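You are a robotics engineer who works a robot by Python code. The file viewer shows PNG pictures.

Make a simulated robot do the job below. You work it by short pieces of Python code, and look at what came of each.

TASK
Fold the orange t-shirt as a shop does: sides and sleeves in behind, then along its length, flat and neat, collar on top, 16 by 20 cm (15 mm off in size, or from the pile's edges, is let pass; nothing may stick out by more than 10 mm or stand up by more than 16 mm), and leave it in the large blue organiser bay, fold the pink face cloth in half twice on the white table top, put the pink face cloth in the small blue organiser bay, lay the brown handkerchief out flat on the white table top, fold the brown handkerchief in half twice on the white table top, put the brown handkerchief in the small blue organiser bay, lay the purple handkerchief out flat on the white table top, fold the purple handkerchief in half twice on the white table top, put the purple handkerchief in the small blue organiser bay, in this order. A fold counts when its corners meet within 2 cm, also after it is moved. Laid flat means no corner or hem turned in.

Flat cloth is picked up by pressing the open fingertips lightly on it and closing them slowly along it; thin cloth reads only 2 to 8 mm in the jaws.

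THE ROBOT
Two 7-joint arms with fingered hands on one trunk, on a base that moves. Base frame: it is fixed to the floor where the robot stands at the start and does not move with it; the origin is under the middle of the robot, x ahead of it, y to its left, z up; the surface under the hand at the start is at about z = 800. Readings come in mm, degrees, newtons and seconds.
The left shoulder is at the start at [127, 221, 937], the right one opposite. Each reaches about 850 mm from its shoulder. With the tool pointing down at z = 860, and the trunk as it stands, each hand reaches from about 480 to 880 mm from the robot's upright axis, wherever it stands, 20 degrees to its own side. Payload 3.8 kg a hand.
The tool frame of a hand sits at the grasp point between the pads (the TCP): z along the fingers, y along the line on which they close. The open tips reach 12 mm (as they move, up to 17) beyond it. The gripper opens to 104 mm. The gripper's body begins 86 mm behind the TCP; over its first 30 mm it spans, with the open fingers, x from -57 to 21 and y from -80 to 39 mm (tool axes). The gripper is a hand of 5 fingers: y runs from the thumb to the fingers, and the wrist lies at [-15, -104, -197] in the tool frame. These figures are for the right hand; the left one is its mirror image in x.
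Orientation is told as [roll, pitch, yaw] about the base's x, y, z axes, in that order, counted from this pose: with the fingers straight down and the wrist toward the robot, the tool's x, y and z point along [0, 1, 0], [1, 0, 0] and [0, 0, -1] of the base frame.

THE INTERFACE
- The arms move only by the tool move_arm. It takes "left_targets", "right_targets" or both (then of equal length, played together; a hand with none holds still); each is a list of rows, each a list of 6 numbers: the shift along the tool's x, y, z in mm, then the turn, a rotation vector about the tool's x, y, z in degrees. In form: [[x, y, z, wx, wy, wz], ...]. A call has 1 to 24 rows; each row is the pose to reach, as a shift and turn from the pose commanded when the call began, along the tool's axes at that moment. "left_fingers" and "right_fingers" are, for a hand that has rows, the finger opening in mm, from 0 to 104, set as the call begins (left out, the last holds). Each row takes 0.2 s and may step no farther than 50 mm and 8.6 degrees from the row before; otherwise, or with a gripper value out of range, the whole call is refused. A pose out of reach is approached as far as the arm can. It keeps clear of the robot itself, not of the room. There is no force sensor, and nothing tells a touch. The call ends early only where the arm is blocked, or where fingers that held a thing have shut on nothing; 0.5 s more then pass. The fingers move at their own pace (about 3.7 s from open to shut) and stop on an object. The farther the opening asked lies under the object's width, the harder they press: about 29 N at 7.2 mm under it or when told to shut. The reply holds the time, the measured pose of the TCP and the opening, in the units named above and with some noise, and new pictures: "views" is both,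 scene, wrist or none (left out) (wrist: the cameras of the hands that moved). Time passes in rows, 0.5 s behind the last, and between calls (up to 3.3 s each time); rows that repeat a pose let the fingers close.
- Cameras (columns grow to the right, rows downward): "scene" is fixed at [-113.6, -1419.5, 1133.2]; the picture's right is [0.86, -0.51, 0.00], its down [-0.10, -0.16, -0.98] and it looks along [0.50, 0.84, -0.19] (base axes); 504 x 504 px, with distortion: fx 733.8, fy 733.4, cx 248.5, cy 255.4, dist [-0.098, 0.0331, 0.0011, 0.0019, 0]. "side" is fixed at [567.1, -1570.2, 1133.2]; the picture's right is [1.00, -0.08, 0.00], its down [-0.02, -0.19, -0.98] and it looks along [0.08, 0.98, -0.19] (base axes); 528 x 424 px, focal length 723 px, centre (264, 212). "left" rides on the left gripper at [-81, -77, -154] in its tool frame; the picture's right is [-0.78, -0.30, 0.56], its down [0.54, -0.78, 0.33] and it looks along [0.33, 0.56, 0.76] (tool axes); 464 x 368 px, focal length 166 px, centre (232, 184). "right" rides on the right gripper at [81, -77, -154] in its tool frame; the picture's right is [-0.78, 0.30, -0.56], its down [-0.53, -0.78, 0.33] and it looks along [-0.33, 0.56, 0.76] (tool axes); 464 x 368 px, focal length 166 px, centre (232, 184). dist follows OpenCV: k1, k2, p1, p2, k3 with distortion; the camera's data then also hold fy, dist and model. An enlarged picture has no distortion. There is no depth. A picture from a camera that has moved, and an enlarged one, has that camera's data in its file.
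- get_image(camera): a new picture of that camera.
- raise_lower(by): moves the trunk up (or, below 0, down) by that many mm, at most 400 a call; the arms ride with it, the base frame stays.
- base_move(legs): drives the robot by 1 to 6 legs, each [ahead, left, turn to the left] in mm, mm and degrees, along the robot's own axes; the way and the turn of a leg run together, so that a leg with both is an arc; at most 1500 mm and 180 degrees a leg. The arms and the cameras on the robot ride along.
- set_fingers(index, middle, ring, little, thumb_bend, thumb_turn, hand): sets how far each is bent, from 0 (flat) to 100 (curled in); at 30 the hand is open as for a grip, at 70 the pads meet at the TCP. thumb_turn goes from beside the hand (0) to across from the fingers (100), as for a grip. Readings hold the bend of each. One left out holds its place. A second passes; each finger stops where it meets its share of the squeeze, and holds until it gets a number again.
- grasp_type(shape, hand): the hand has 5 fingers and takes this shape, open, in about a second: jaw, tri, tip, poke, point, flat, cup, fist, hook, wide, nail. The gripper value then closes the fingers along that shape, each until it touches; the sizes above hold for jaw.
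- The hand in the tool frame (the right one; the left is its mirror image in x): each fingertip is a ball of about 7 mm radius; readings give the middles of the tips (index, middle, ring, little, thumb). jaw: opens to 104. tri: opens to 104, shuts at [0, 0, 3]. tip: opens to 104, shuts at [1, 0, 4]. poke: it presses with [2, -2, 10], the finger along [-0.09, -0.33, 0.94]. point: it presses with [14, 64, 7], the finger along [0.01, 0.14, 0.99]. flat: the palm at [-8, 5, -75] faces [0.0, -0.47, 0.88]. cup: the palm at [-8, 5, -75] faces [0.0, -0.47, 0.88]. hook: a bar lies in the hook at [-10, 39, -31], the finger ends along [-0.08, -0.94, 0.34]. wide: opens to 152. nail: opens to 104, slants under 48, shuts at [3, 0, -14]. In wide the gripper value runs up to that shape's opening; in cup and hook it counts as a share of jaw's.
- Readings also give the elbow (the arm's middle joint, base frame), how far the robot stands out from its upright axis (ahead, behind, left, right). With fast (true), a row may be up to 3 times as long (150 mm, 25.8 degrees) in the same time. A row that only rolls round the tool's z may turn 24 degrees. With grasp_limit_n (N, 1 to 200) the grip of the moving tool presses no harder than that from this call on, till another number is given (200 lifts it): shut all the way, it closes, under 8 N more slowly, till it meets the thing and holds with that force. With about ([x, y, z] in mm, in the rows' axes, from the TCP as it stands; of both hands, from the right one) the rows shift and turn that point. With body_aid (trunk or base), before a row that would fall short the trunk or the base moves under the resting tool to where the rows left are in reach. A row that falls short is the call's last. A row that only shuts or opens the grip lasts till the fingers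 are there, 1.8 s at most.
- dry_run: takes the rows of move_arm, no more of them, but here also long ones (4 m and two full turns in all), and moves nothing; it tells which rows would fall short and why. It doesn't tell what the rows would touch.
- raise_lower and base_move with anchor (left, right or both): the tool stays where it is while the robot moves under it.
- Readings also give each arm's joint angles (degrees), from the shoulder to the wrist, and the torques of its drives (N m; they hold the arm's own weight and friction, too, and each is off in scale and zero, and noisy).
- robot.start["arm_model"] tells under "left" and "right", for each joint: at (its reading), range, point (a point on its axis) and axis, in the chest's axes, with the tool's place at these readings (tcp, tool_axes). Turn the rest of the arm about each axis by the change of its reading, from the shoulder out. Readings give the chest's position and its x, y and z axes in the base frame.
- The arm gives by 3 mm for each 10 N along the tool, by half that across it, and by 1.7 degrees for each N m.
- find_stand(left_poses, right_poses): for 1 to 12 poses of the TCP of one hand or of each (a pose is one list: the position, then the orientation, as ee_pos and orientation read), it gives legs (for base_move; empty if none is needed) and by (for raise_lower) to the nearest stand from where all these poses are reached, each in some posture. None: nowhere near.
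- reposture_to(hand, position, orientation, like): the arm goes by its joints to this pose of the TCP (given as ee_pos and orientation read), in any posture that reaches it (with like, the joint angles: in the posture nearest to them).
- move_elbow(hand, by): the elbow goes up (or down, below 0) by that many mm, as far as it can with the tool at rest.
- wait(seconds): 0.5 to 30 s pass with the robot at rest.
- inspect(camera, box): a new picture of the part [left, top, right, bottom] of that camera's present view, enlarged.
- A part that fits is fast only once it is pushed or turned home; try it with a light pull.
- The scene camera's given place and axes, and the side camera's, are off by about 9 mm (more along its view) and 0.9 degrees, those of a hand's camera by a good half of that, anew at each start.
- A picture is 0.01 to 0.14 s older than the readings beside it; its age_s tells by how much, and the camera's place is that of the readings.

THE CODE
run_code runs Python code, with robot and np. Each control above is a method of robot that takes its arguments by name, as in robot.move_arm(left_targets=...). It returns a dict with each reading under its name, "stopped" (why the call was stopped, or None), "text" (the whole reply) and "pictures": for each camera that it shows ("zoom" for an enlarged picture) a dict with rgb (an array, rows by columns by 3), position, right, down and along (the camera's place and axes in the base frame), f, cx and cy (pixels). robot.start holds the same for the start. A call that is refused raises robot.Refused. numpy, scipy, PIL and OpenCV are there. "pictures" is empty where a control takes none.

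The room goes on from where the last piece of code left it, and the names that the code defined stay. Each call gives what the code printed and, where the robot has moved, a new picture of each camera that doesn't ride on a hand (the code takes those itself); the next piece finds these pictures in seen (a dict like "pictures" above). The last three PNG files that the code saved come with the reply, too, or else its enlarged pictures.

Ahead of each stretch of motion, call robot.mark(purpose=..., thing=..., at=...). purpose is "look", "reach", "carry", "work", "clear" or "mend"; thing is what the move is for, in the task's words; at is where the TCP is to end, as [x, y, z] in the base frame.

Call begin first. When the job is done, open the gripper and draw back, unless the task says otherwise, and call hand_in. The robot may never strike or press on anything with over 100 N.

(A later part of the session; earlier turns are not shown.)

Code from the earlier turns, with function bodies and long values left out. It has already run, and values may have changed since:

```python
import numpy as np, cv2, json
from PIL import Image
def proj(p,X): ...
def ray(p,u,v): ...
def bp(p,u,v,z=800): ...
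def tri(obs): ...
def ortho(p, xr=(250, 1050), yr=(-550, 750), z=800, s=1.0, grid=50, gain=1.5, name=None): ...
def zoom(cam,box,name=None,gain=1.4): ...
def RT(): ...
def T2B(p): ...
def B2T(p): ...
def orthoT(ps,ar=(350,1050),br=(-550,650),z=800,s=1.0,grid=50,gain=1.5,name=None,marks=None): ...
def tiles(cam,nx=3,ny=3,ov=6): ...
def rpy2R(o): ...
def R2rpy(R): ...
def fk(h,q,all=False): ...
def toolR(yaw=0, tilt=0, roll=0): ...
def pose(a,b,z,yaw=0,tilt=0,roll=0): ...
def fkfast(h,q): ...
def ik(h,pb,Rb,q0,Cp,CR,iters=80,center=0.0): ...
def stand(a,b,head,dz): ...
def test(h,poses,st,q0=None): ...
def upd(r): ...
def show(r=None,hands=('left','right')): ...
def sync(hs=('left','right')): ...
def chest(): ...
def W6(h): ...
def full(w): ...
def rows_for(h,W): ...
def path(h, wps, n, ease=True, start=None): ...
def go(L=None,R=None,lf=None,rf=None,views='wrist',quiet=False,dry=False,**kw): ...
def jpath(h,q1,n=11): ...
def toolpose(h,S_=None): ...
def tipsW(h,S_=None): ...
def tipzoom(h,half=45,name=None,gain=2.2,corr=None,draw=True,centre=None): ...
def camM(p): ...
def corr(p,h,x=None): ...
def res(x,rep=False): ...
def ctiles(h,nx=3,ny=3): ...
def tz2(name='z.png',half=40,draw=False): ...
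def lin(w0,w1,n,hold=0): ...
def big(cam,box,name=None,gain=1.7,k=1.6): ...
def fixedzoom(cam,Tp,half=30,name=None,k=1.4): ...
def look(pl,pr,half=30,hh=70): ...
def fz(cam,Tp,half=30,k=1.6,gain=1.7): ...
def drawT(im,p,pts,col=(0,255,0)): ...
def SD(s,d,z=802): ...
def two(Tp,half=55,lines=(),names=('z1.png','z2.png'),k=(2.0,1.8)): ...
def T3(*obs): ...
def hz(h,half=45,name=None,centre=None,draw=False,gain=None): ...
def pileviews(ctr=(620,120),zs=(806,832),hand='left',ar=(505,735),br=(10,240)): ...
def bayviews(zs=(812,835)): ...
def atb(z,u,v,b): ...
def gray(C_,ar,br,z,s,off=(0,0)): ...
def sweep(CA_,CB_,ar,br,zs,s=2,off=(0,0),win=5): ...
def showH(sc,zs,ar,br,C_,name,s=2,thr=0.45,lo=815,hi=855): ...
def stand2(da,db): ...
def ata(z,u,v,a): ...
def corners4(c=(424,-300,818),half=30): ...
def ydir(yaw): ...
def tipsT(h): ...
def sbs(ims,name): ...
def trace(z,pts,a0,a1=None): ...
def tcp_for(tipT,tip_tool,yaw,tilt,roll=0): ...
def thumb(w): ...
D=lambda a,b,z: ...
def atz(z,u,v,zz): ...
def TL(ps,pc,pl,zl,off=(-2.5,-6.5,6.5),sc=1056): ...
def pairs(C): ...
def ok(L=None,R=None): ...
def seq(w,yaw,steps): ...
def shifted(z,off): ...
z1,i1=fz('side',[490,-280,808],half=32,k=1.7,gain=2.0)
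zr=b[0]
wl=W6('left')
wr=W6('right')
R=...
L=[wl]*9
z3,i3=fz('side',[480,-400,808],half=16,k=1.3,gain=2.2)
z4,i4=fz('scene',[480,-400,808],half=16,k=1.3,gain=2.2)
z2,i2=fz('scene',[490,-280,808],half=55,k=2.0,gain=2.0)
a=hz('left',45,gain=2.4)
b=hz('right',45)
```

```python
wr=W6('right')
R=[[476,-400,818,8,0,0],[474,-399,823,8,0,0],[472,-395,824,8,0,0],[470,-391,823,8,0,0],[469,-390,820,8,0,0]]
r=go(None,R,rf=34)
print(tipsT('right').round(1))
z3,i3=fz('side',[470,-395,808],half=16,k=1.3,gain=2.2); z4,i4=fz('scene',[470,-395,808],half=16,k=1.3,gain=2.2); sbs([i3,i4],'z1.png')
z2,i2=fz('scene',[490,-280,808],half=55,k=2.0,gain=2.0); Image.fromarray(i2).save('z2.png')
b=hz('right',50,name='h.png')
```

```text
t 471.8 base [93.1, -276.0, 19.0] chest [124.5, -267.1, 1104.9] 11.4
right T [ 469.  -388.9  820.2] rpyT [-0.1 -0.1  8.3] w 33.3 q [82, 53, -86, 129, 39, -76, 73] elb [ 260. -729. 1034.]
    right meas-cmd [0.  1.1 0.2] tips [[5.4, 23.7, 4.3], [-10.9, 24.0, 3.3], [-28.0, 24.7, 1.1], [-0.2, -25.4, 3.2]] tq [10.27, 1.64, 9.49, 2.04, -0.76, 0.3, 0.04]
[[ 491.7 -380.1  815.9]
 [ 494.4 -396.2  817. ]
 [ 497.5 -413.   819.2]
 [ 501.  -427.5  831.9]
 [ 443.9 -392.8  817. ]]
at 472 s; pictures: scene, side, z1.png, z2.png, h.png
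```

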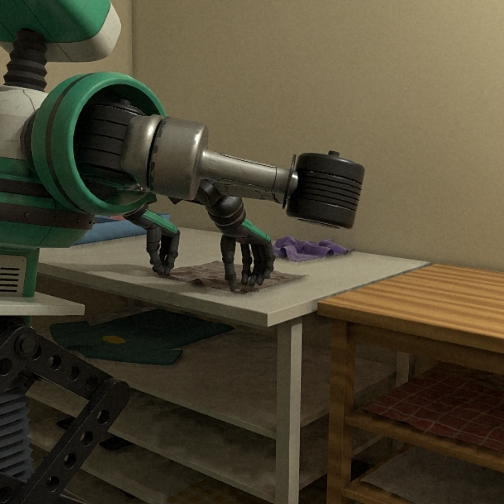

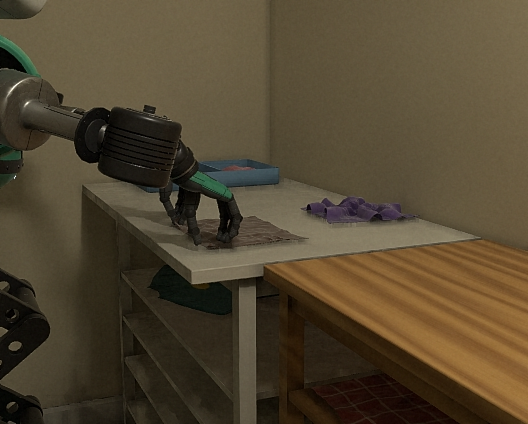

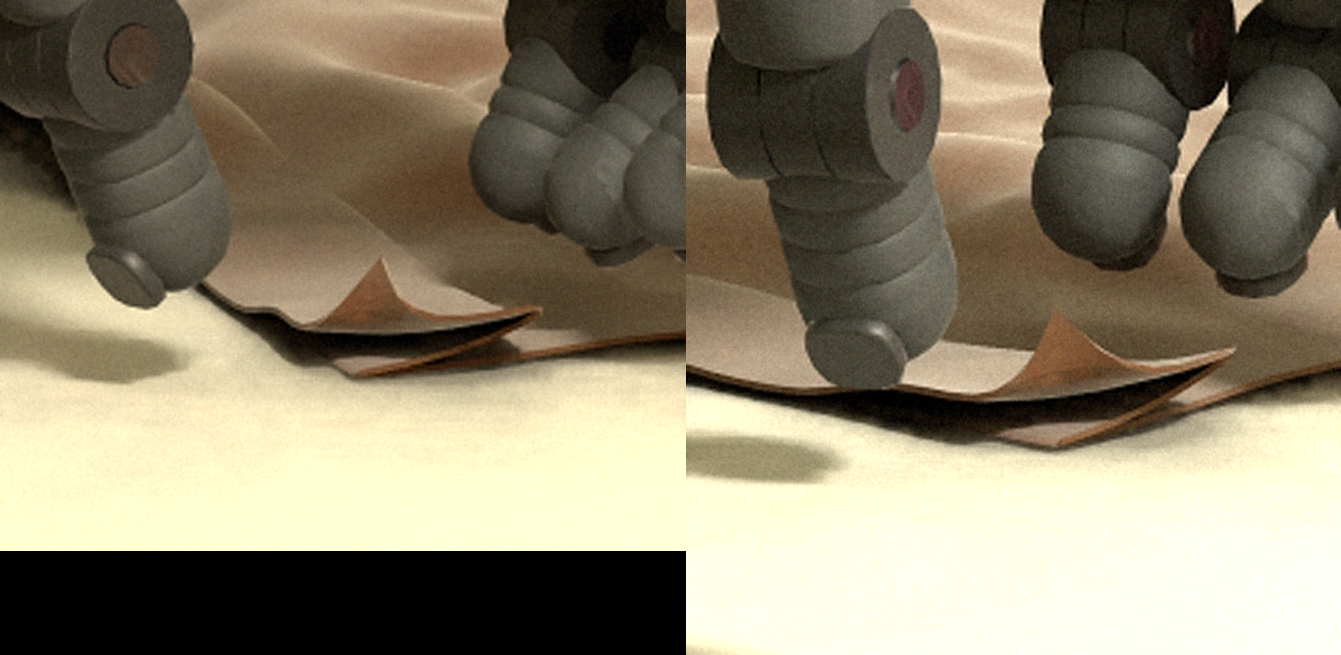

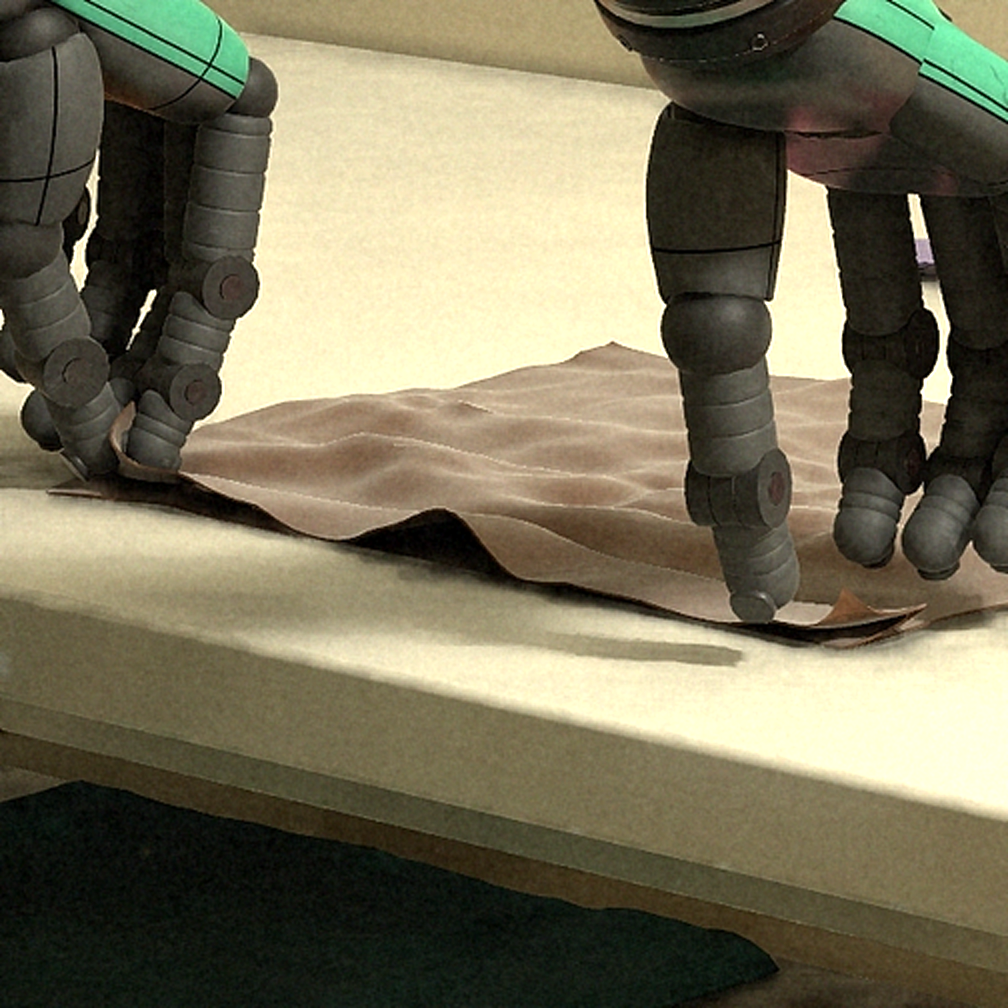

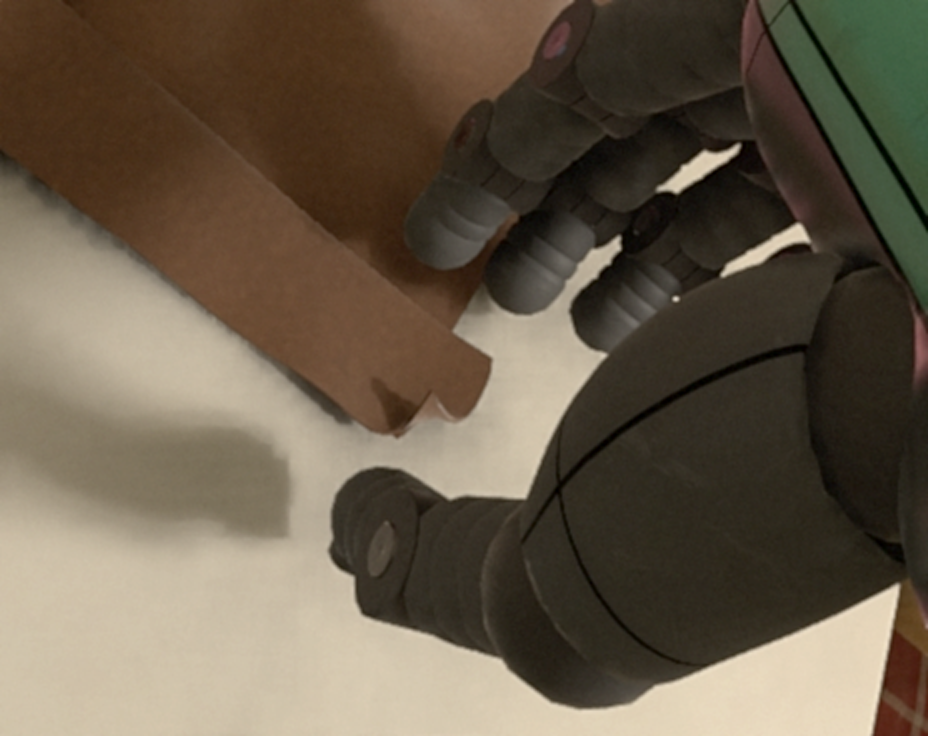

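```python
zr=b[0]
T3((z3,381,257),(z4,1056-686,311))
for zz in (812,816): print(zz,atz(zr,432/2,393/2,zz))
for nm,p in (('base near',(385,432)),('base side',(462,420)),('apex',(492,358))):
    print(nm,[atz(zr,p[0]/2,p[1]/2,zz) for zz in (803,807)])
```

```text
[ 473.2 -395.9  810.7] [array([-0.5, -2.5]), array([1.2, 2.3])]
812 [ 468.3 -392.   812. ]
816 [ 466.2 -390.3  816. ]
base near [array([ 462.1, -391.5,  803. ]), array([ 460.3, -389.9,  807. ])]
base side [array([ 472.6, -403.3,  803. ]), array([ 470.5, -401.3,  807. ])]
apex [array([ 486. , -403.4,  803. ]), array([ 483.5, -401.5,  807. ])]
at 472 s; pictures: none, as the robot has not moved
```

```python
robot.mark(purpose='mend',thing='brown handkerchief',at=list(T2B([469,-392.5,811.3])))
R=[[469.5,-391.5,815.5,12,0,0],[470,-392.3,812.3,16,0,0],[470,-392.5,811.3,18,0,0],[470,-392.5,811.2,18,0,0],[469.5,-392.5,811.2,18,0,0],[469,-392.5,811.2,18,0,0]]
r=go(None,R,rf=9)
print(tipsT('right').round(1))
z3,i3=fz('side',[470,-395,808],half=16,k=1.3,gain=2.2); z4,i4=fz('scene',[470,-395,808],half=16,k=1.3,gain=2.2); sbs([i3,i4],'z1.png')
b=hz('right',40,name='h.png',gain=2.8)
```

```text
t 473.4 base [93.1, -276.0, 19.0] chest [124.5, -267.0, 1104.9] 11.4
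right T [ 468.9 -391.8  811. ] rpyT [-0.1 -0.1 18. ] w 8.6 q [81, 57, -86, 128, 41, -67, 62] elb [ 246. -741. 1036.]
    right meas-cmd [-0.1  0.7 -0.2] tips [[5.0, 7.6, 3.4], [-10.5, 8.9, 1.7], [-27.8, 7.0, 0.9], [1.6, -1.6, 0.2]] tq [9.48, 2.53, 9.51, 2.81, -0.61, 0.35, 0.07]
[[ 474.6 -384.7  807.6]
 [ 480.6 -399.   809.3]
 [ 484.1 -416.1  810.2]
 [ 491.  -430.5  823.1]
 [ 466.9 -390.8  810.8]]
at 474 s; pictures: scene, side, z1.png, h.png
```

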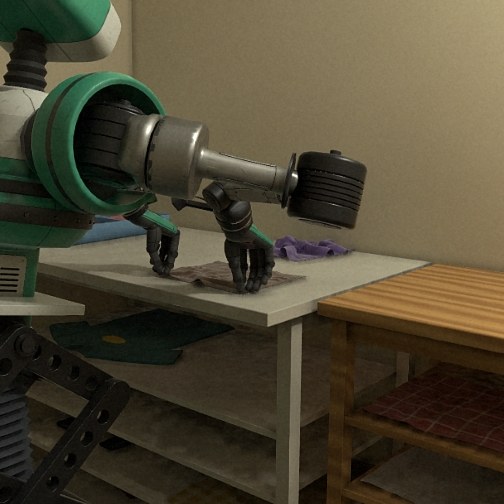

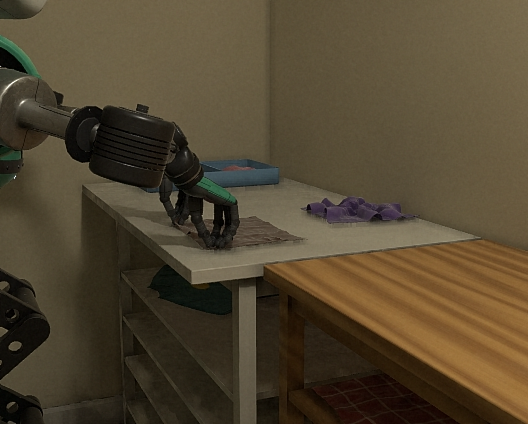

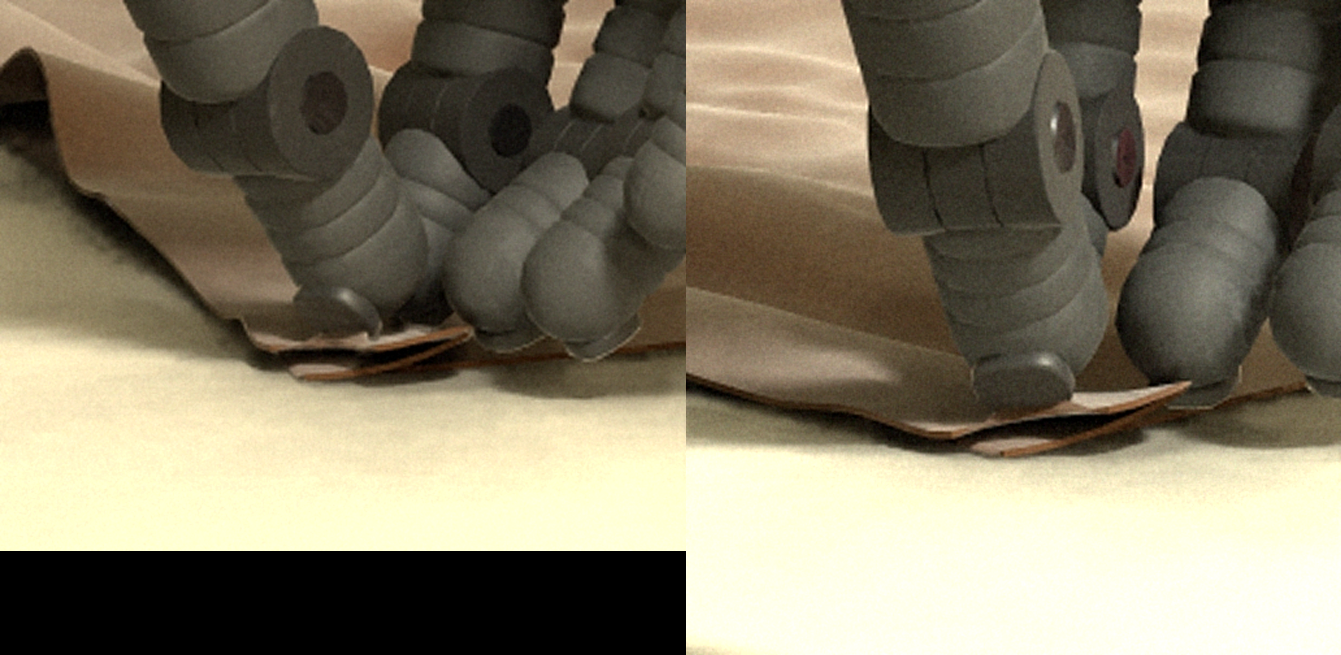

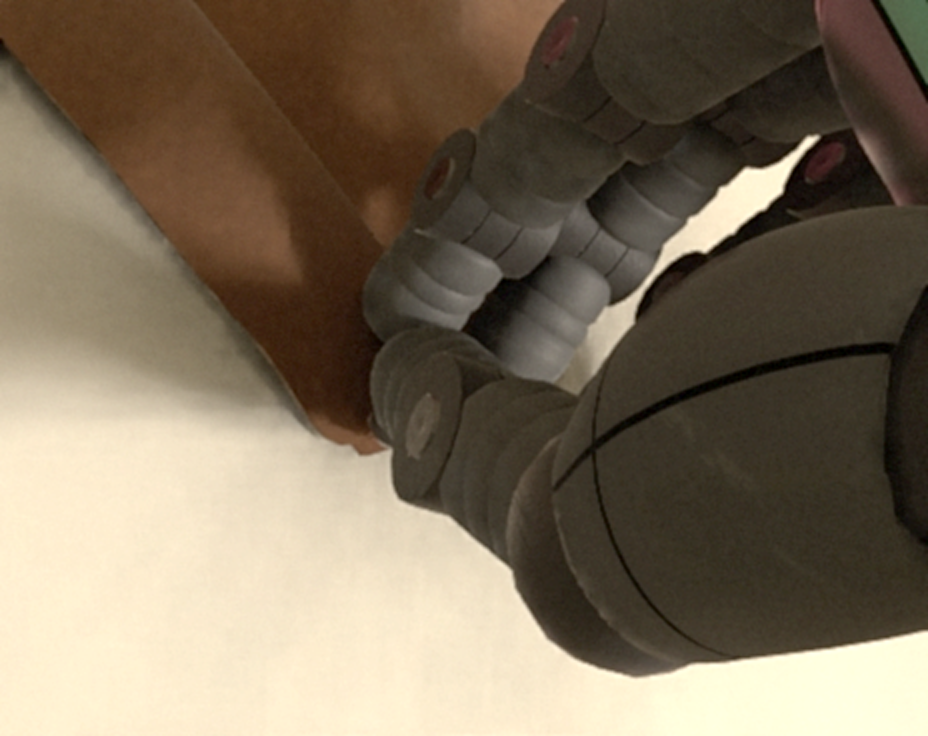

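```python
wl=W6('left'); wr=W6('right')
robot.mark(purpose='mend',thing='brown handkerchief',at=list(T2B([472,-160,856])))
L=[wl,wl]+list(path('left',[[479,-162,830,-8,0,0],[472,-160,856,-6,0,0]],6))
R=[wr,wr]+list(path('right',[[467,-393,825,17,0,0],[462,-395,850,12,0,0]],6))
r=go(L,R,rf=0)
zs,zc=two([490,-290,825],half=52)
a=hz('left',60,gain=2.4); b=hz('right',65); sbs([a[1],b[1]],'h.png')
```

```text
!! clock: 475.4
left_ee_pos: [499.4, 4.0, 852.0]
left_orientation: [0.2, -0.1, 12.7]
left_width: 0.0
left_shape: jaw
left_bend: [70.0, 72.0, 72.0, 72.0, 71.0, 100.0]
left_fingertips: [[-5.9, 6.1, 3.7], [10.8, 2.3, 1.7], [27.6, -0.7, -0.8], [42.0, 1.9, -12.1], [0.8, -4.9, 1.3]]
left_joint angles: [89.2, 59.8, -86.7, 131.1, 45.9, -74.1, 70.0]
left_joint torques: [7.43, 1.0, 9.04, 0.88, -0.82, 0.26, -0.03]
left_elbow: [169.1, 235.0, 1062.0]
right_ee_pos: [566.2, -221.4, 846.9]
right_orientation: [0.0, -0.2, 31.9]
right_width: 0.0
right_shape: jaw
right_bend: [70.0, 71.0, 71.0, 71.0, 70.0, 100.0]
rig
t 475.4 base [93.1, -276.0, 19.0] chest [124.7, -267.0, 1104.9] 11.4
left T [ 473.5 -158.8  852. ] rpyT [ 0.2 -0.1 -6.3] w 0.0 q [89, 60, -87, 131, 46, -74, 70] elb [ 236.  167. 1062.]
right T [ 463.3 -393.7  846.9] rpyT [ 0.  -0.2 12.9] w 0.0 q [84, 57, -83, 132, 44, -74, 66] elb [ 250. -741. 1045.]
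    left meas-cmd [ 1.5  1.2 -4. ] tips [[-5.9, 6.1, 3.7], [10.8, 2.3, 1.7], [27.6, -0.7, -0.8], [0.8, -4.9, 1.3]] tq [7.43, 1.0, 9.04, 0.88, -0.82, 0.26, -0.03]
    right meas-cmd [ 1.3  1.3 -3.1] tips [[6.1, 5.9, 4.3], [-10.4, 3.0, 4.1], [-27.9, 3.6, -0.1], [-0.2, -4.2, 3.0]] tq [9.5, 2.08, 9.31, 1.87, -0.71, 0.33, 0.01]
at 477 s; pictures: scene, side, z1.png, z2.png, h.png
```

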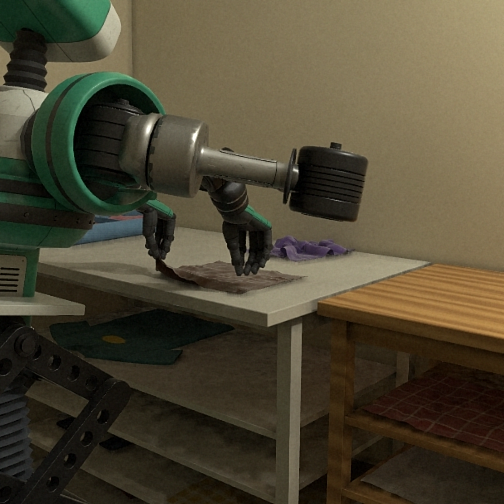

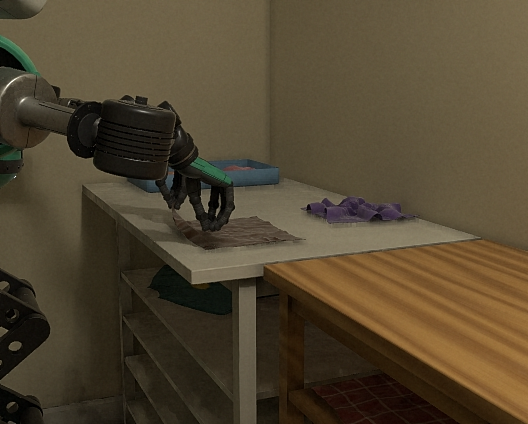

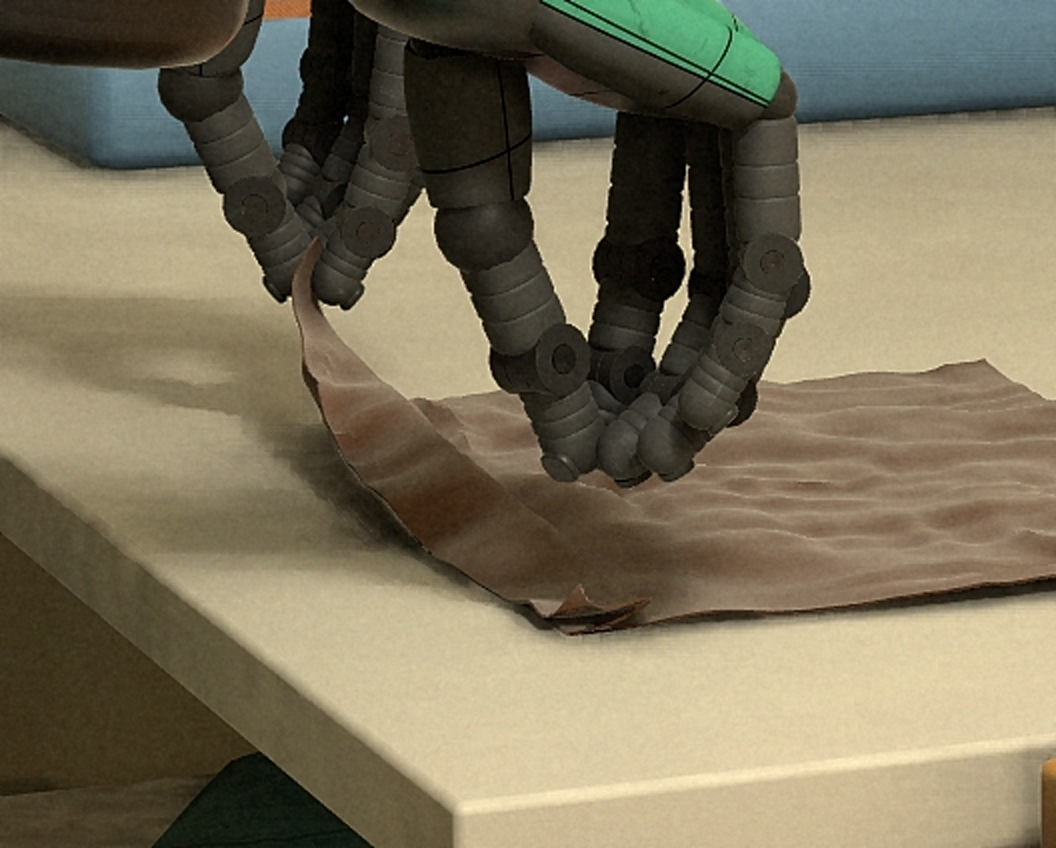

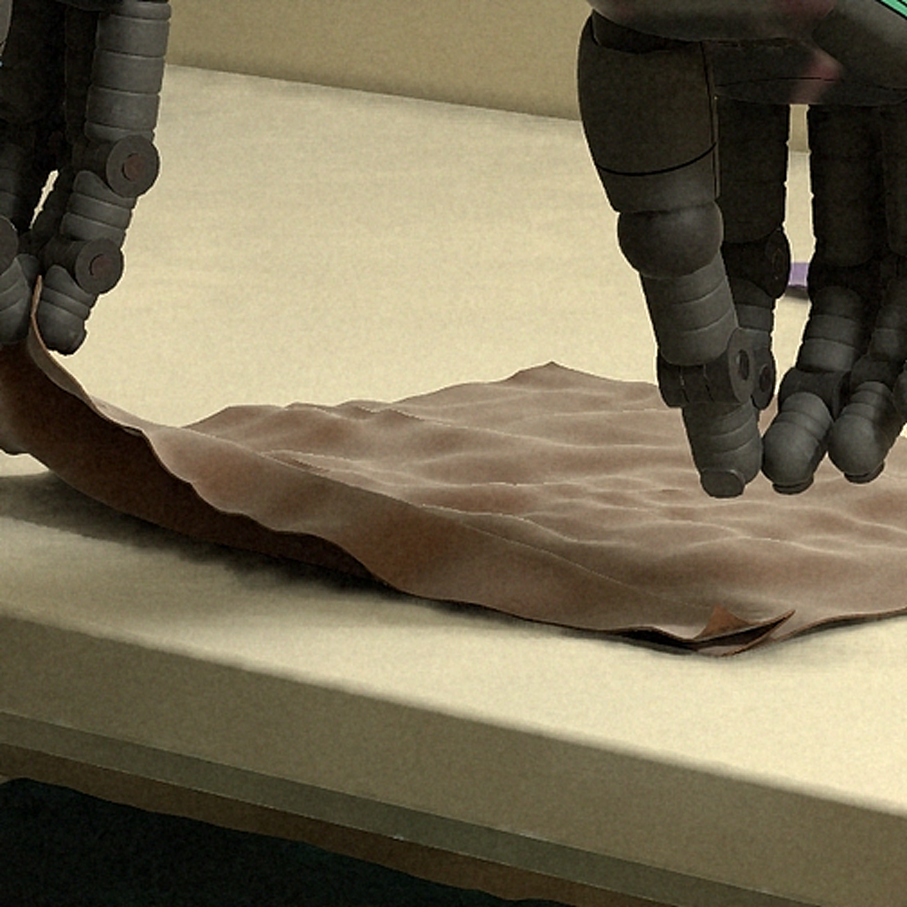

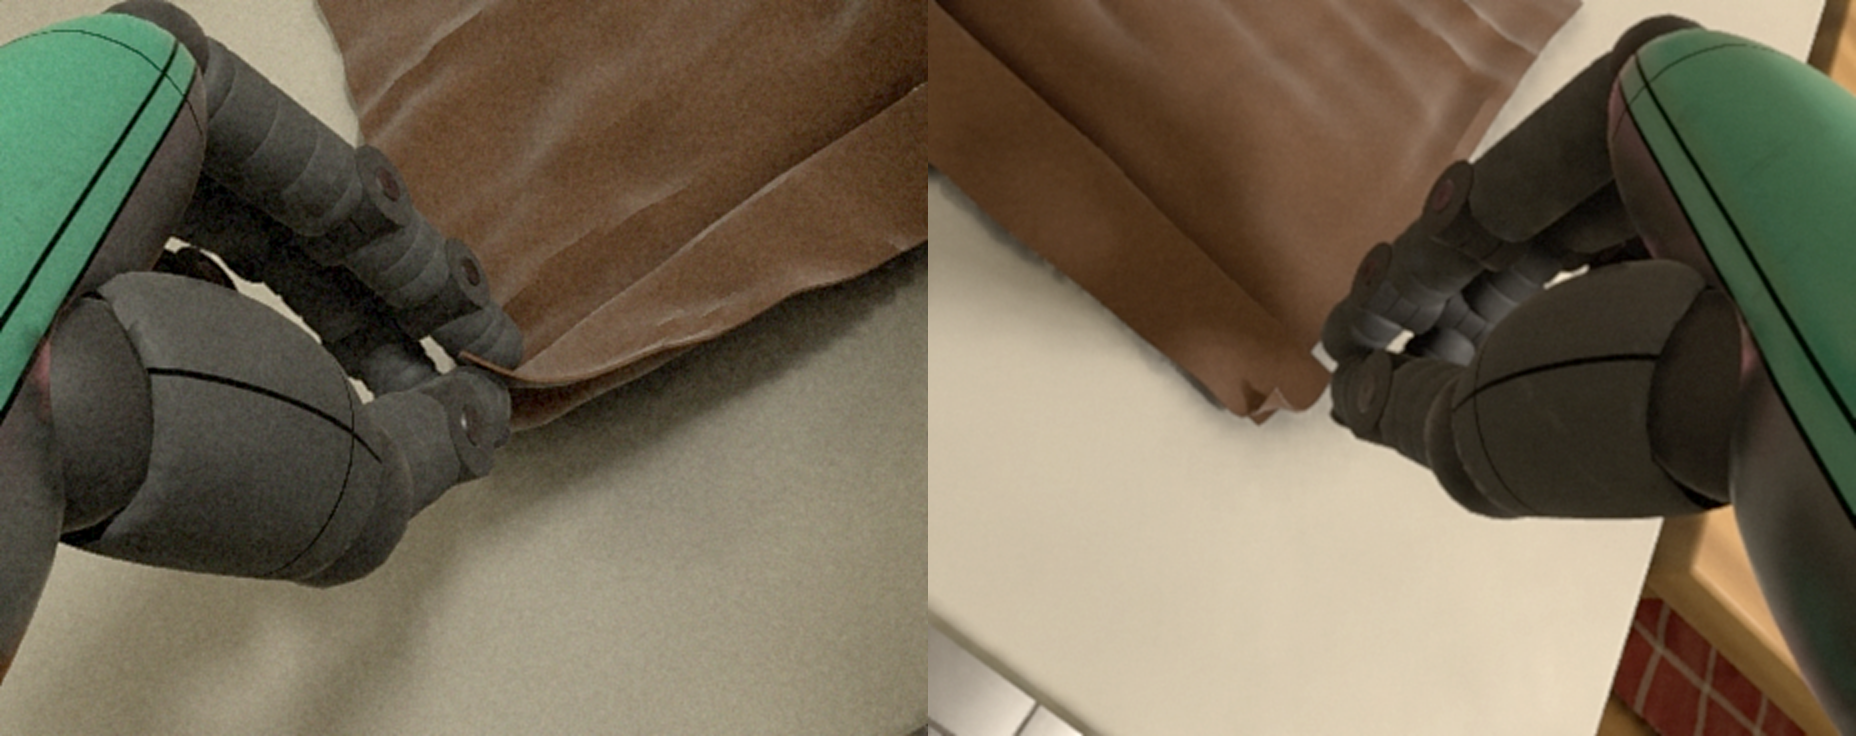

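```python
print(r['stopped']); sync(); print(W6('left').round(1),W6('right').round(1))
robot.mark(purpose='mend',thing='brown handkerchief',at=list(T2B([462,-168,895])))
L=path('left',[[462,-168,895,-8,0,0]],6)
R=path('right',[[462,-392,850,14,0,0]],6)
r=go(L,R,rf=30)
zs,zc=two([480,-290,830],half=58)
a=hz('left',80,gain=2.4); b=hz('right',85); sbs([a[1],b[1]],'h.png')
```

```text
stopped in row 8 (right hand): the held thing left the tool; the commanded pose is now the measured one
[ 473.5 -158.8  852.    -6.3    0.1    0.2] [ 463.3 -393.7  846.9   12.9    0.2    0. ]
t 478.6 base [93.1, -276.0, 19.0] chest [124.7, -267.0, 1104.9] 11.4
left T [ 461.8 -168.8  895.5] rpyT [ 0.1  0.  -7.8] w 0.0 q [93, 59, -82, 134, 53, -78, 68] elb [ 240.  166. 1076.]
right T [ 461.8 -392.1  849.8] rpyT [ 0.  -0.1 14. ] w 29.1 q [84, 57, -82, 132, 45, -74, 65] elb [ 249. -741. 1047.]
    left meas-cmd [-0.2 -0.8  0.5] tips [[-5.9, 6.1, 3.7], [10.8, 2.3, 1.7], [27.6, -0.7, -0.8], [0.8, -4.9, 1.3]] tq [7.58, 0.07, 8.88, -0.04, -0.93, 0.15, 0.03]
    right meas-cmd [-0.2 -0.1 -0.2] tips [[5.9, 22.6, 4.0], [-11.0, 22.0, 4.3], [-28.6, 22.9, 0.5], [-0.3, -23.2, 3.2]] tq [9.77, 2.66, 9.63, 2.25, -0.78, 0.37, 0.07]
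at 479 s; pictures: scene, side, z1.png, z2.png, h.png
```

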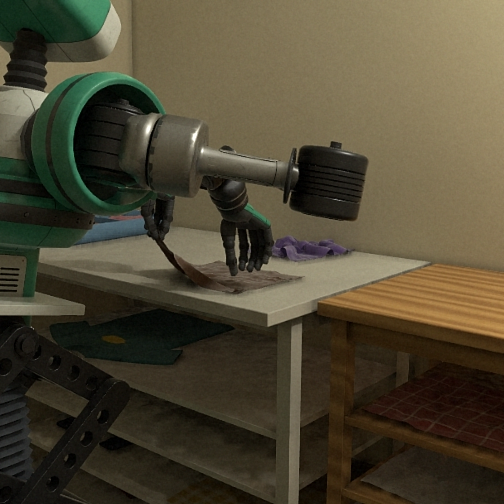

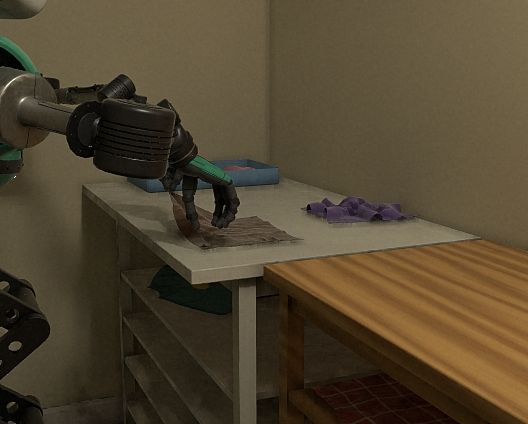

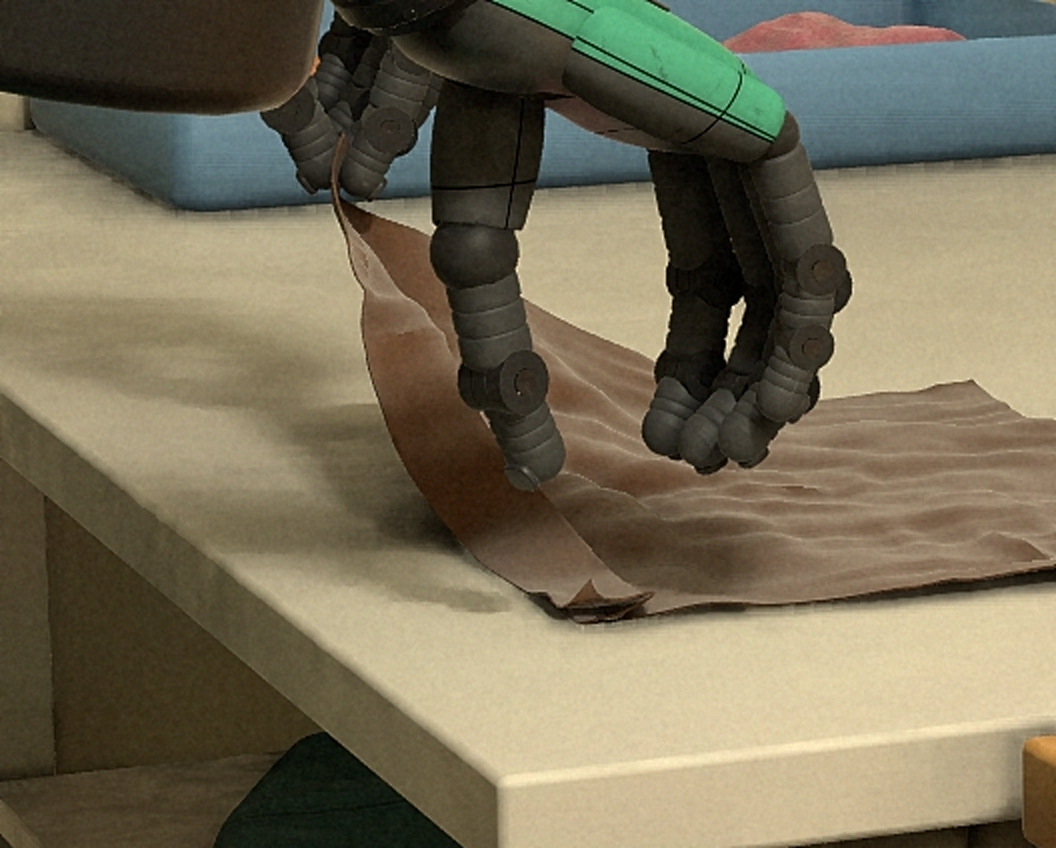

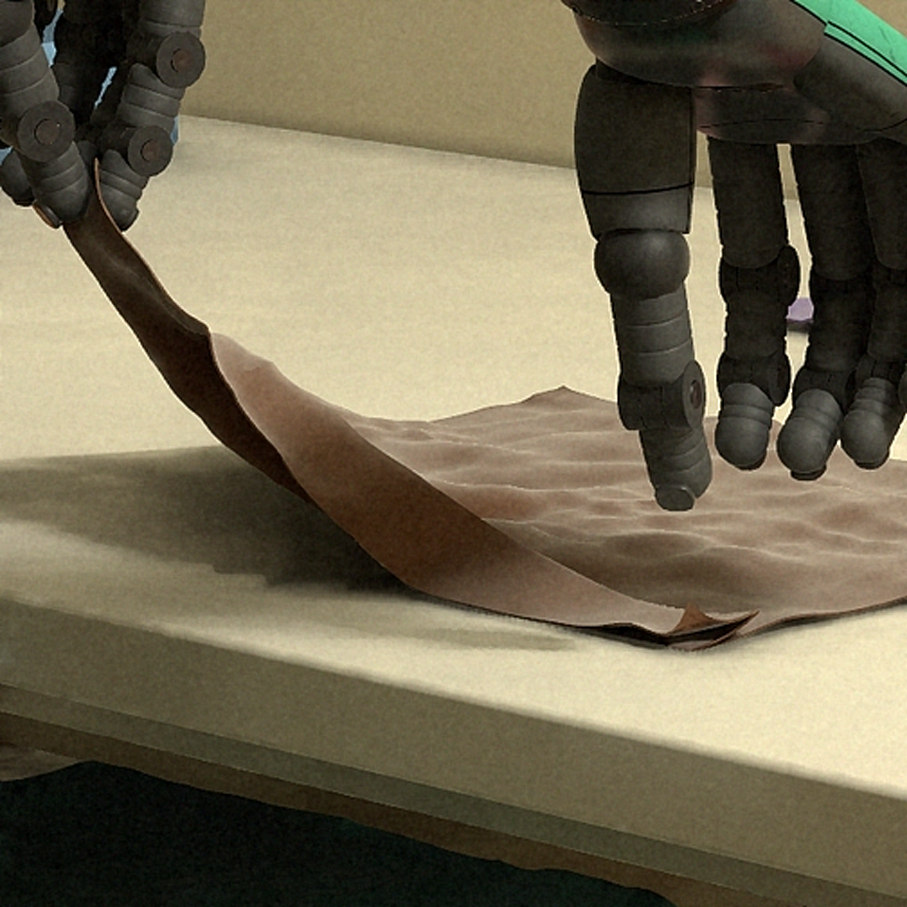

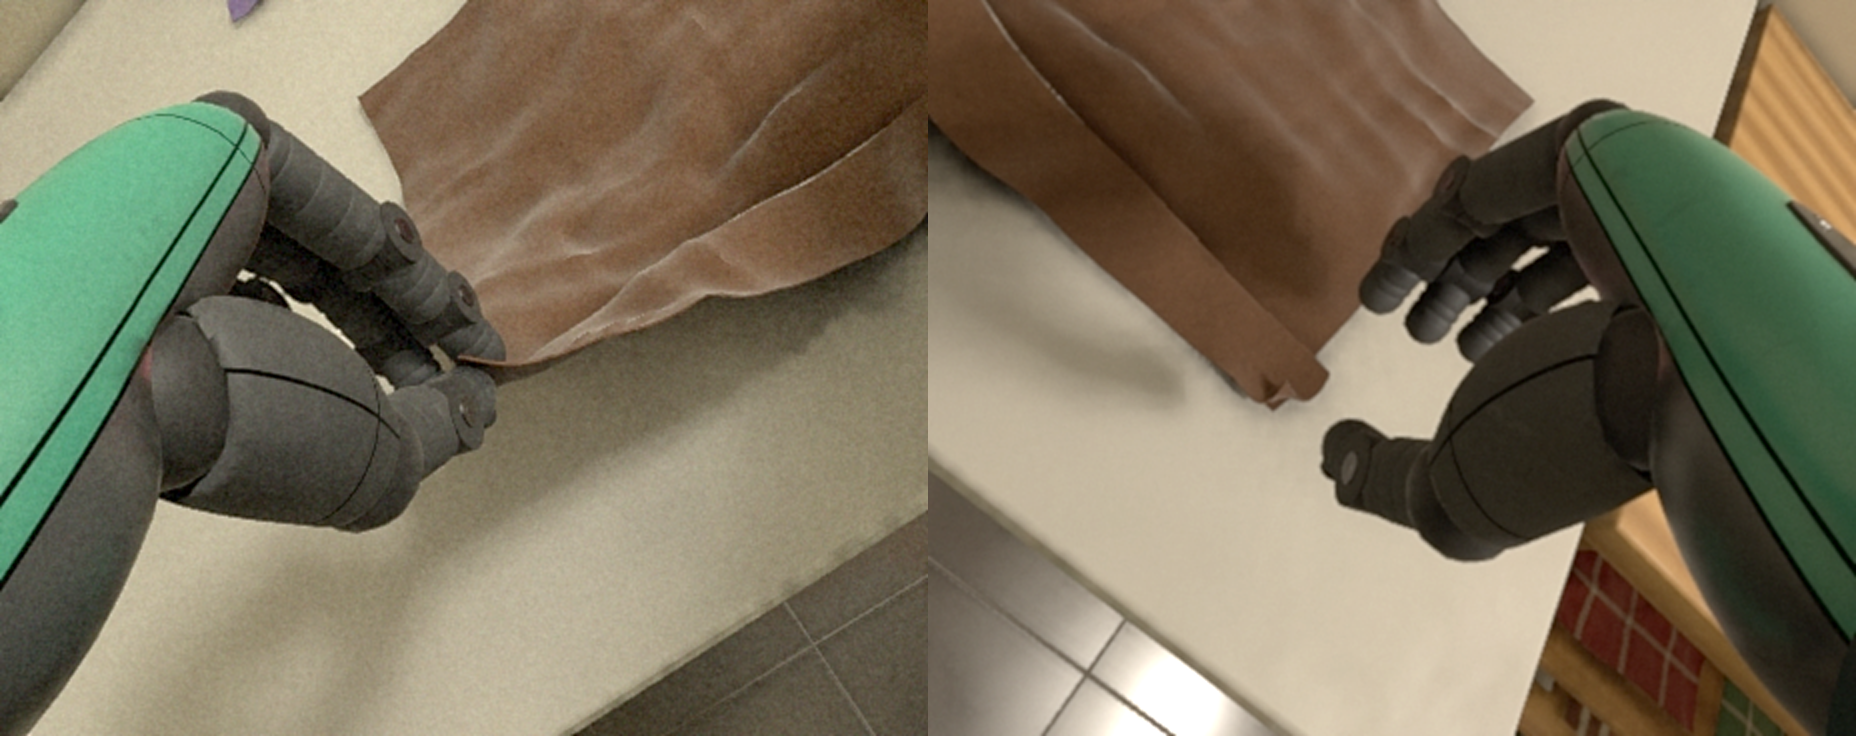

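```python
z3,i3=fz('side',[470,-345,812],half=20,k=1.6,gain=2.3); z4,i4=fz('scene',[470,-345,812],half=28,k=1.6,gain=2.3); Image.fromarray(i3).save('z1.png'); Image.fromarray(i4).save('z2.png')
tl=ctiles('left'); tr=ctiles('right')
i1=orthoT(tl,(420,540),(-420,-220),z=812,s=4.4,grid=20,gain=2.6); i2=orthoT(tr,(420,540),(-420,-220),z=806,s=4.4,grid=20,gain=2.6); Image.fromarray(np.vstack([i1,i2])).save('o.png')
print(B2T(tl[0]['position']).round(1),B2T(tr[0]['position']).round(1))
```

```text
[ 377.7 -239.5 1049.6] [ 366.3 -331.9 1008.4]
at 479 s; pictures: z1.png, z2.png, o.png
```

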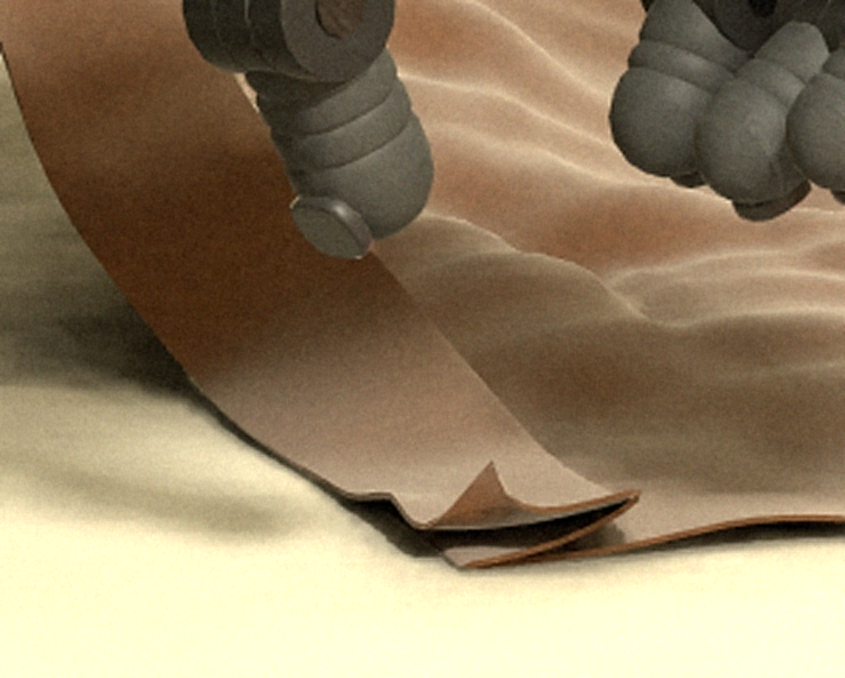

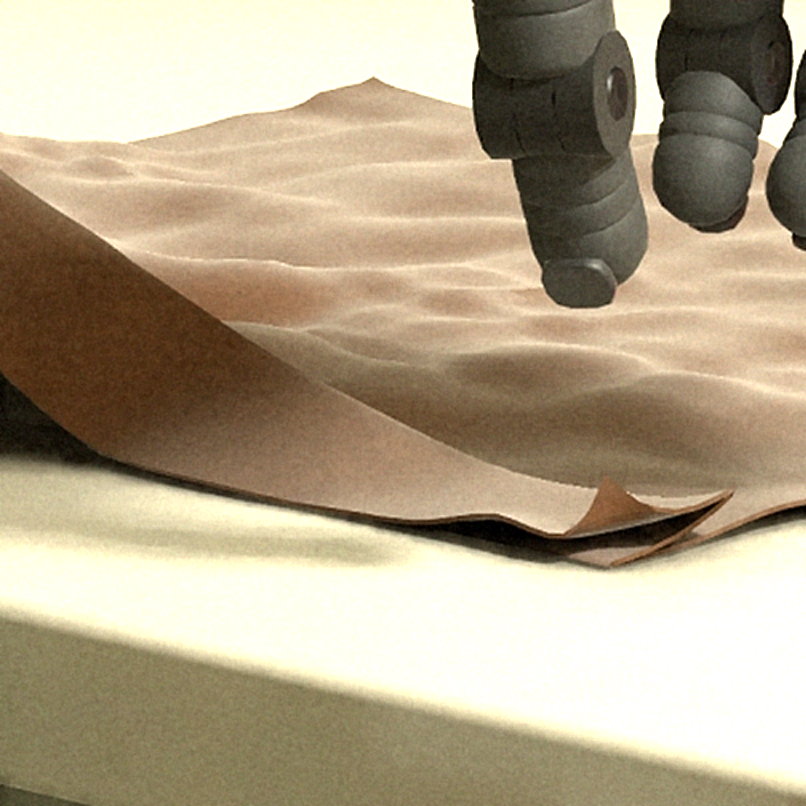

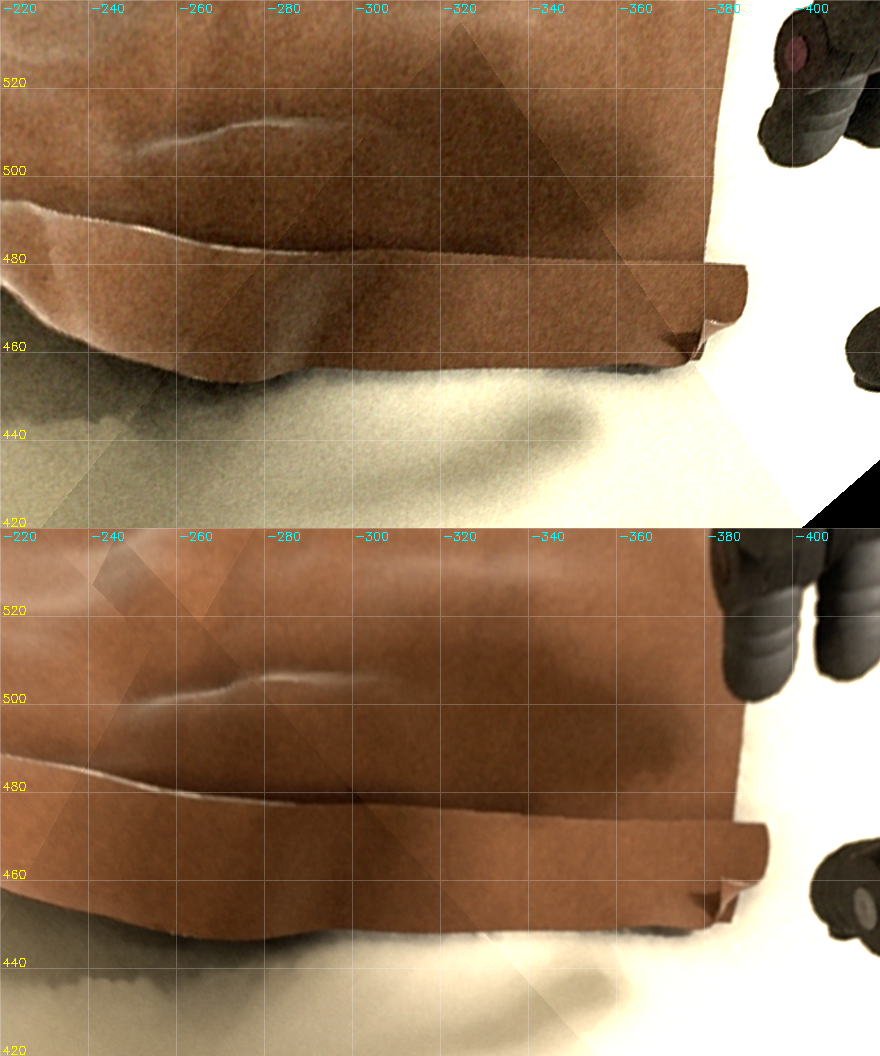

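```python
robot.mark(purpose='mend',thing='brown handkerchief',at=list(T2B([528,-166,850])))
L=path('left',[[495,-167,880,-8,0,0],[528,-166,850,-8,-4,0]],8)
r=go(L,None)
zs,zc=two([490,-300,825],half=52)
a=hz('left',80,gain=2.4); b=hz('right',85); sbs([a[1],b[1]],'h.png')
```

```text
t 480.7 base [93.1, -275.9, 19.0] chest [124.3, -267.1, 1105.8] 11.4
left T [ 528.2 -167.2  849.8] rpyT [ 0.1  4.1 -7.9] w 0.0 q [90, 52, -85, 116, 54, -72, 60] elb [ 268.  140. 1062.]
    left meas-cmd [ 0.2 -1.2 -0.2] tips [[-5.9, 6.1, 3.7], [10.8, 2.3, 1.7], [27.6, -0.7, -0.8], [0.8, -4.9, 1.3]] tq [8.9, 1.02, 10.0, 0.57, -0.93, 0.25, 0.06]
at 481 s; pictures: scene, side, z1.png, z2.png, h.png
```

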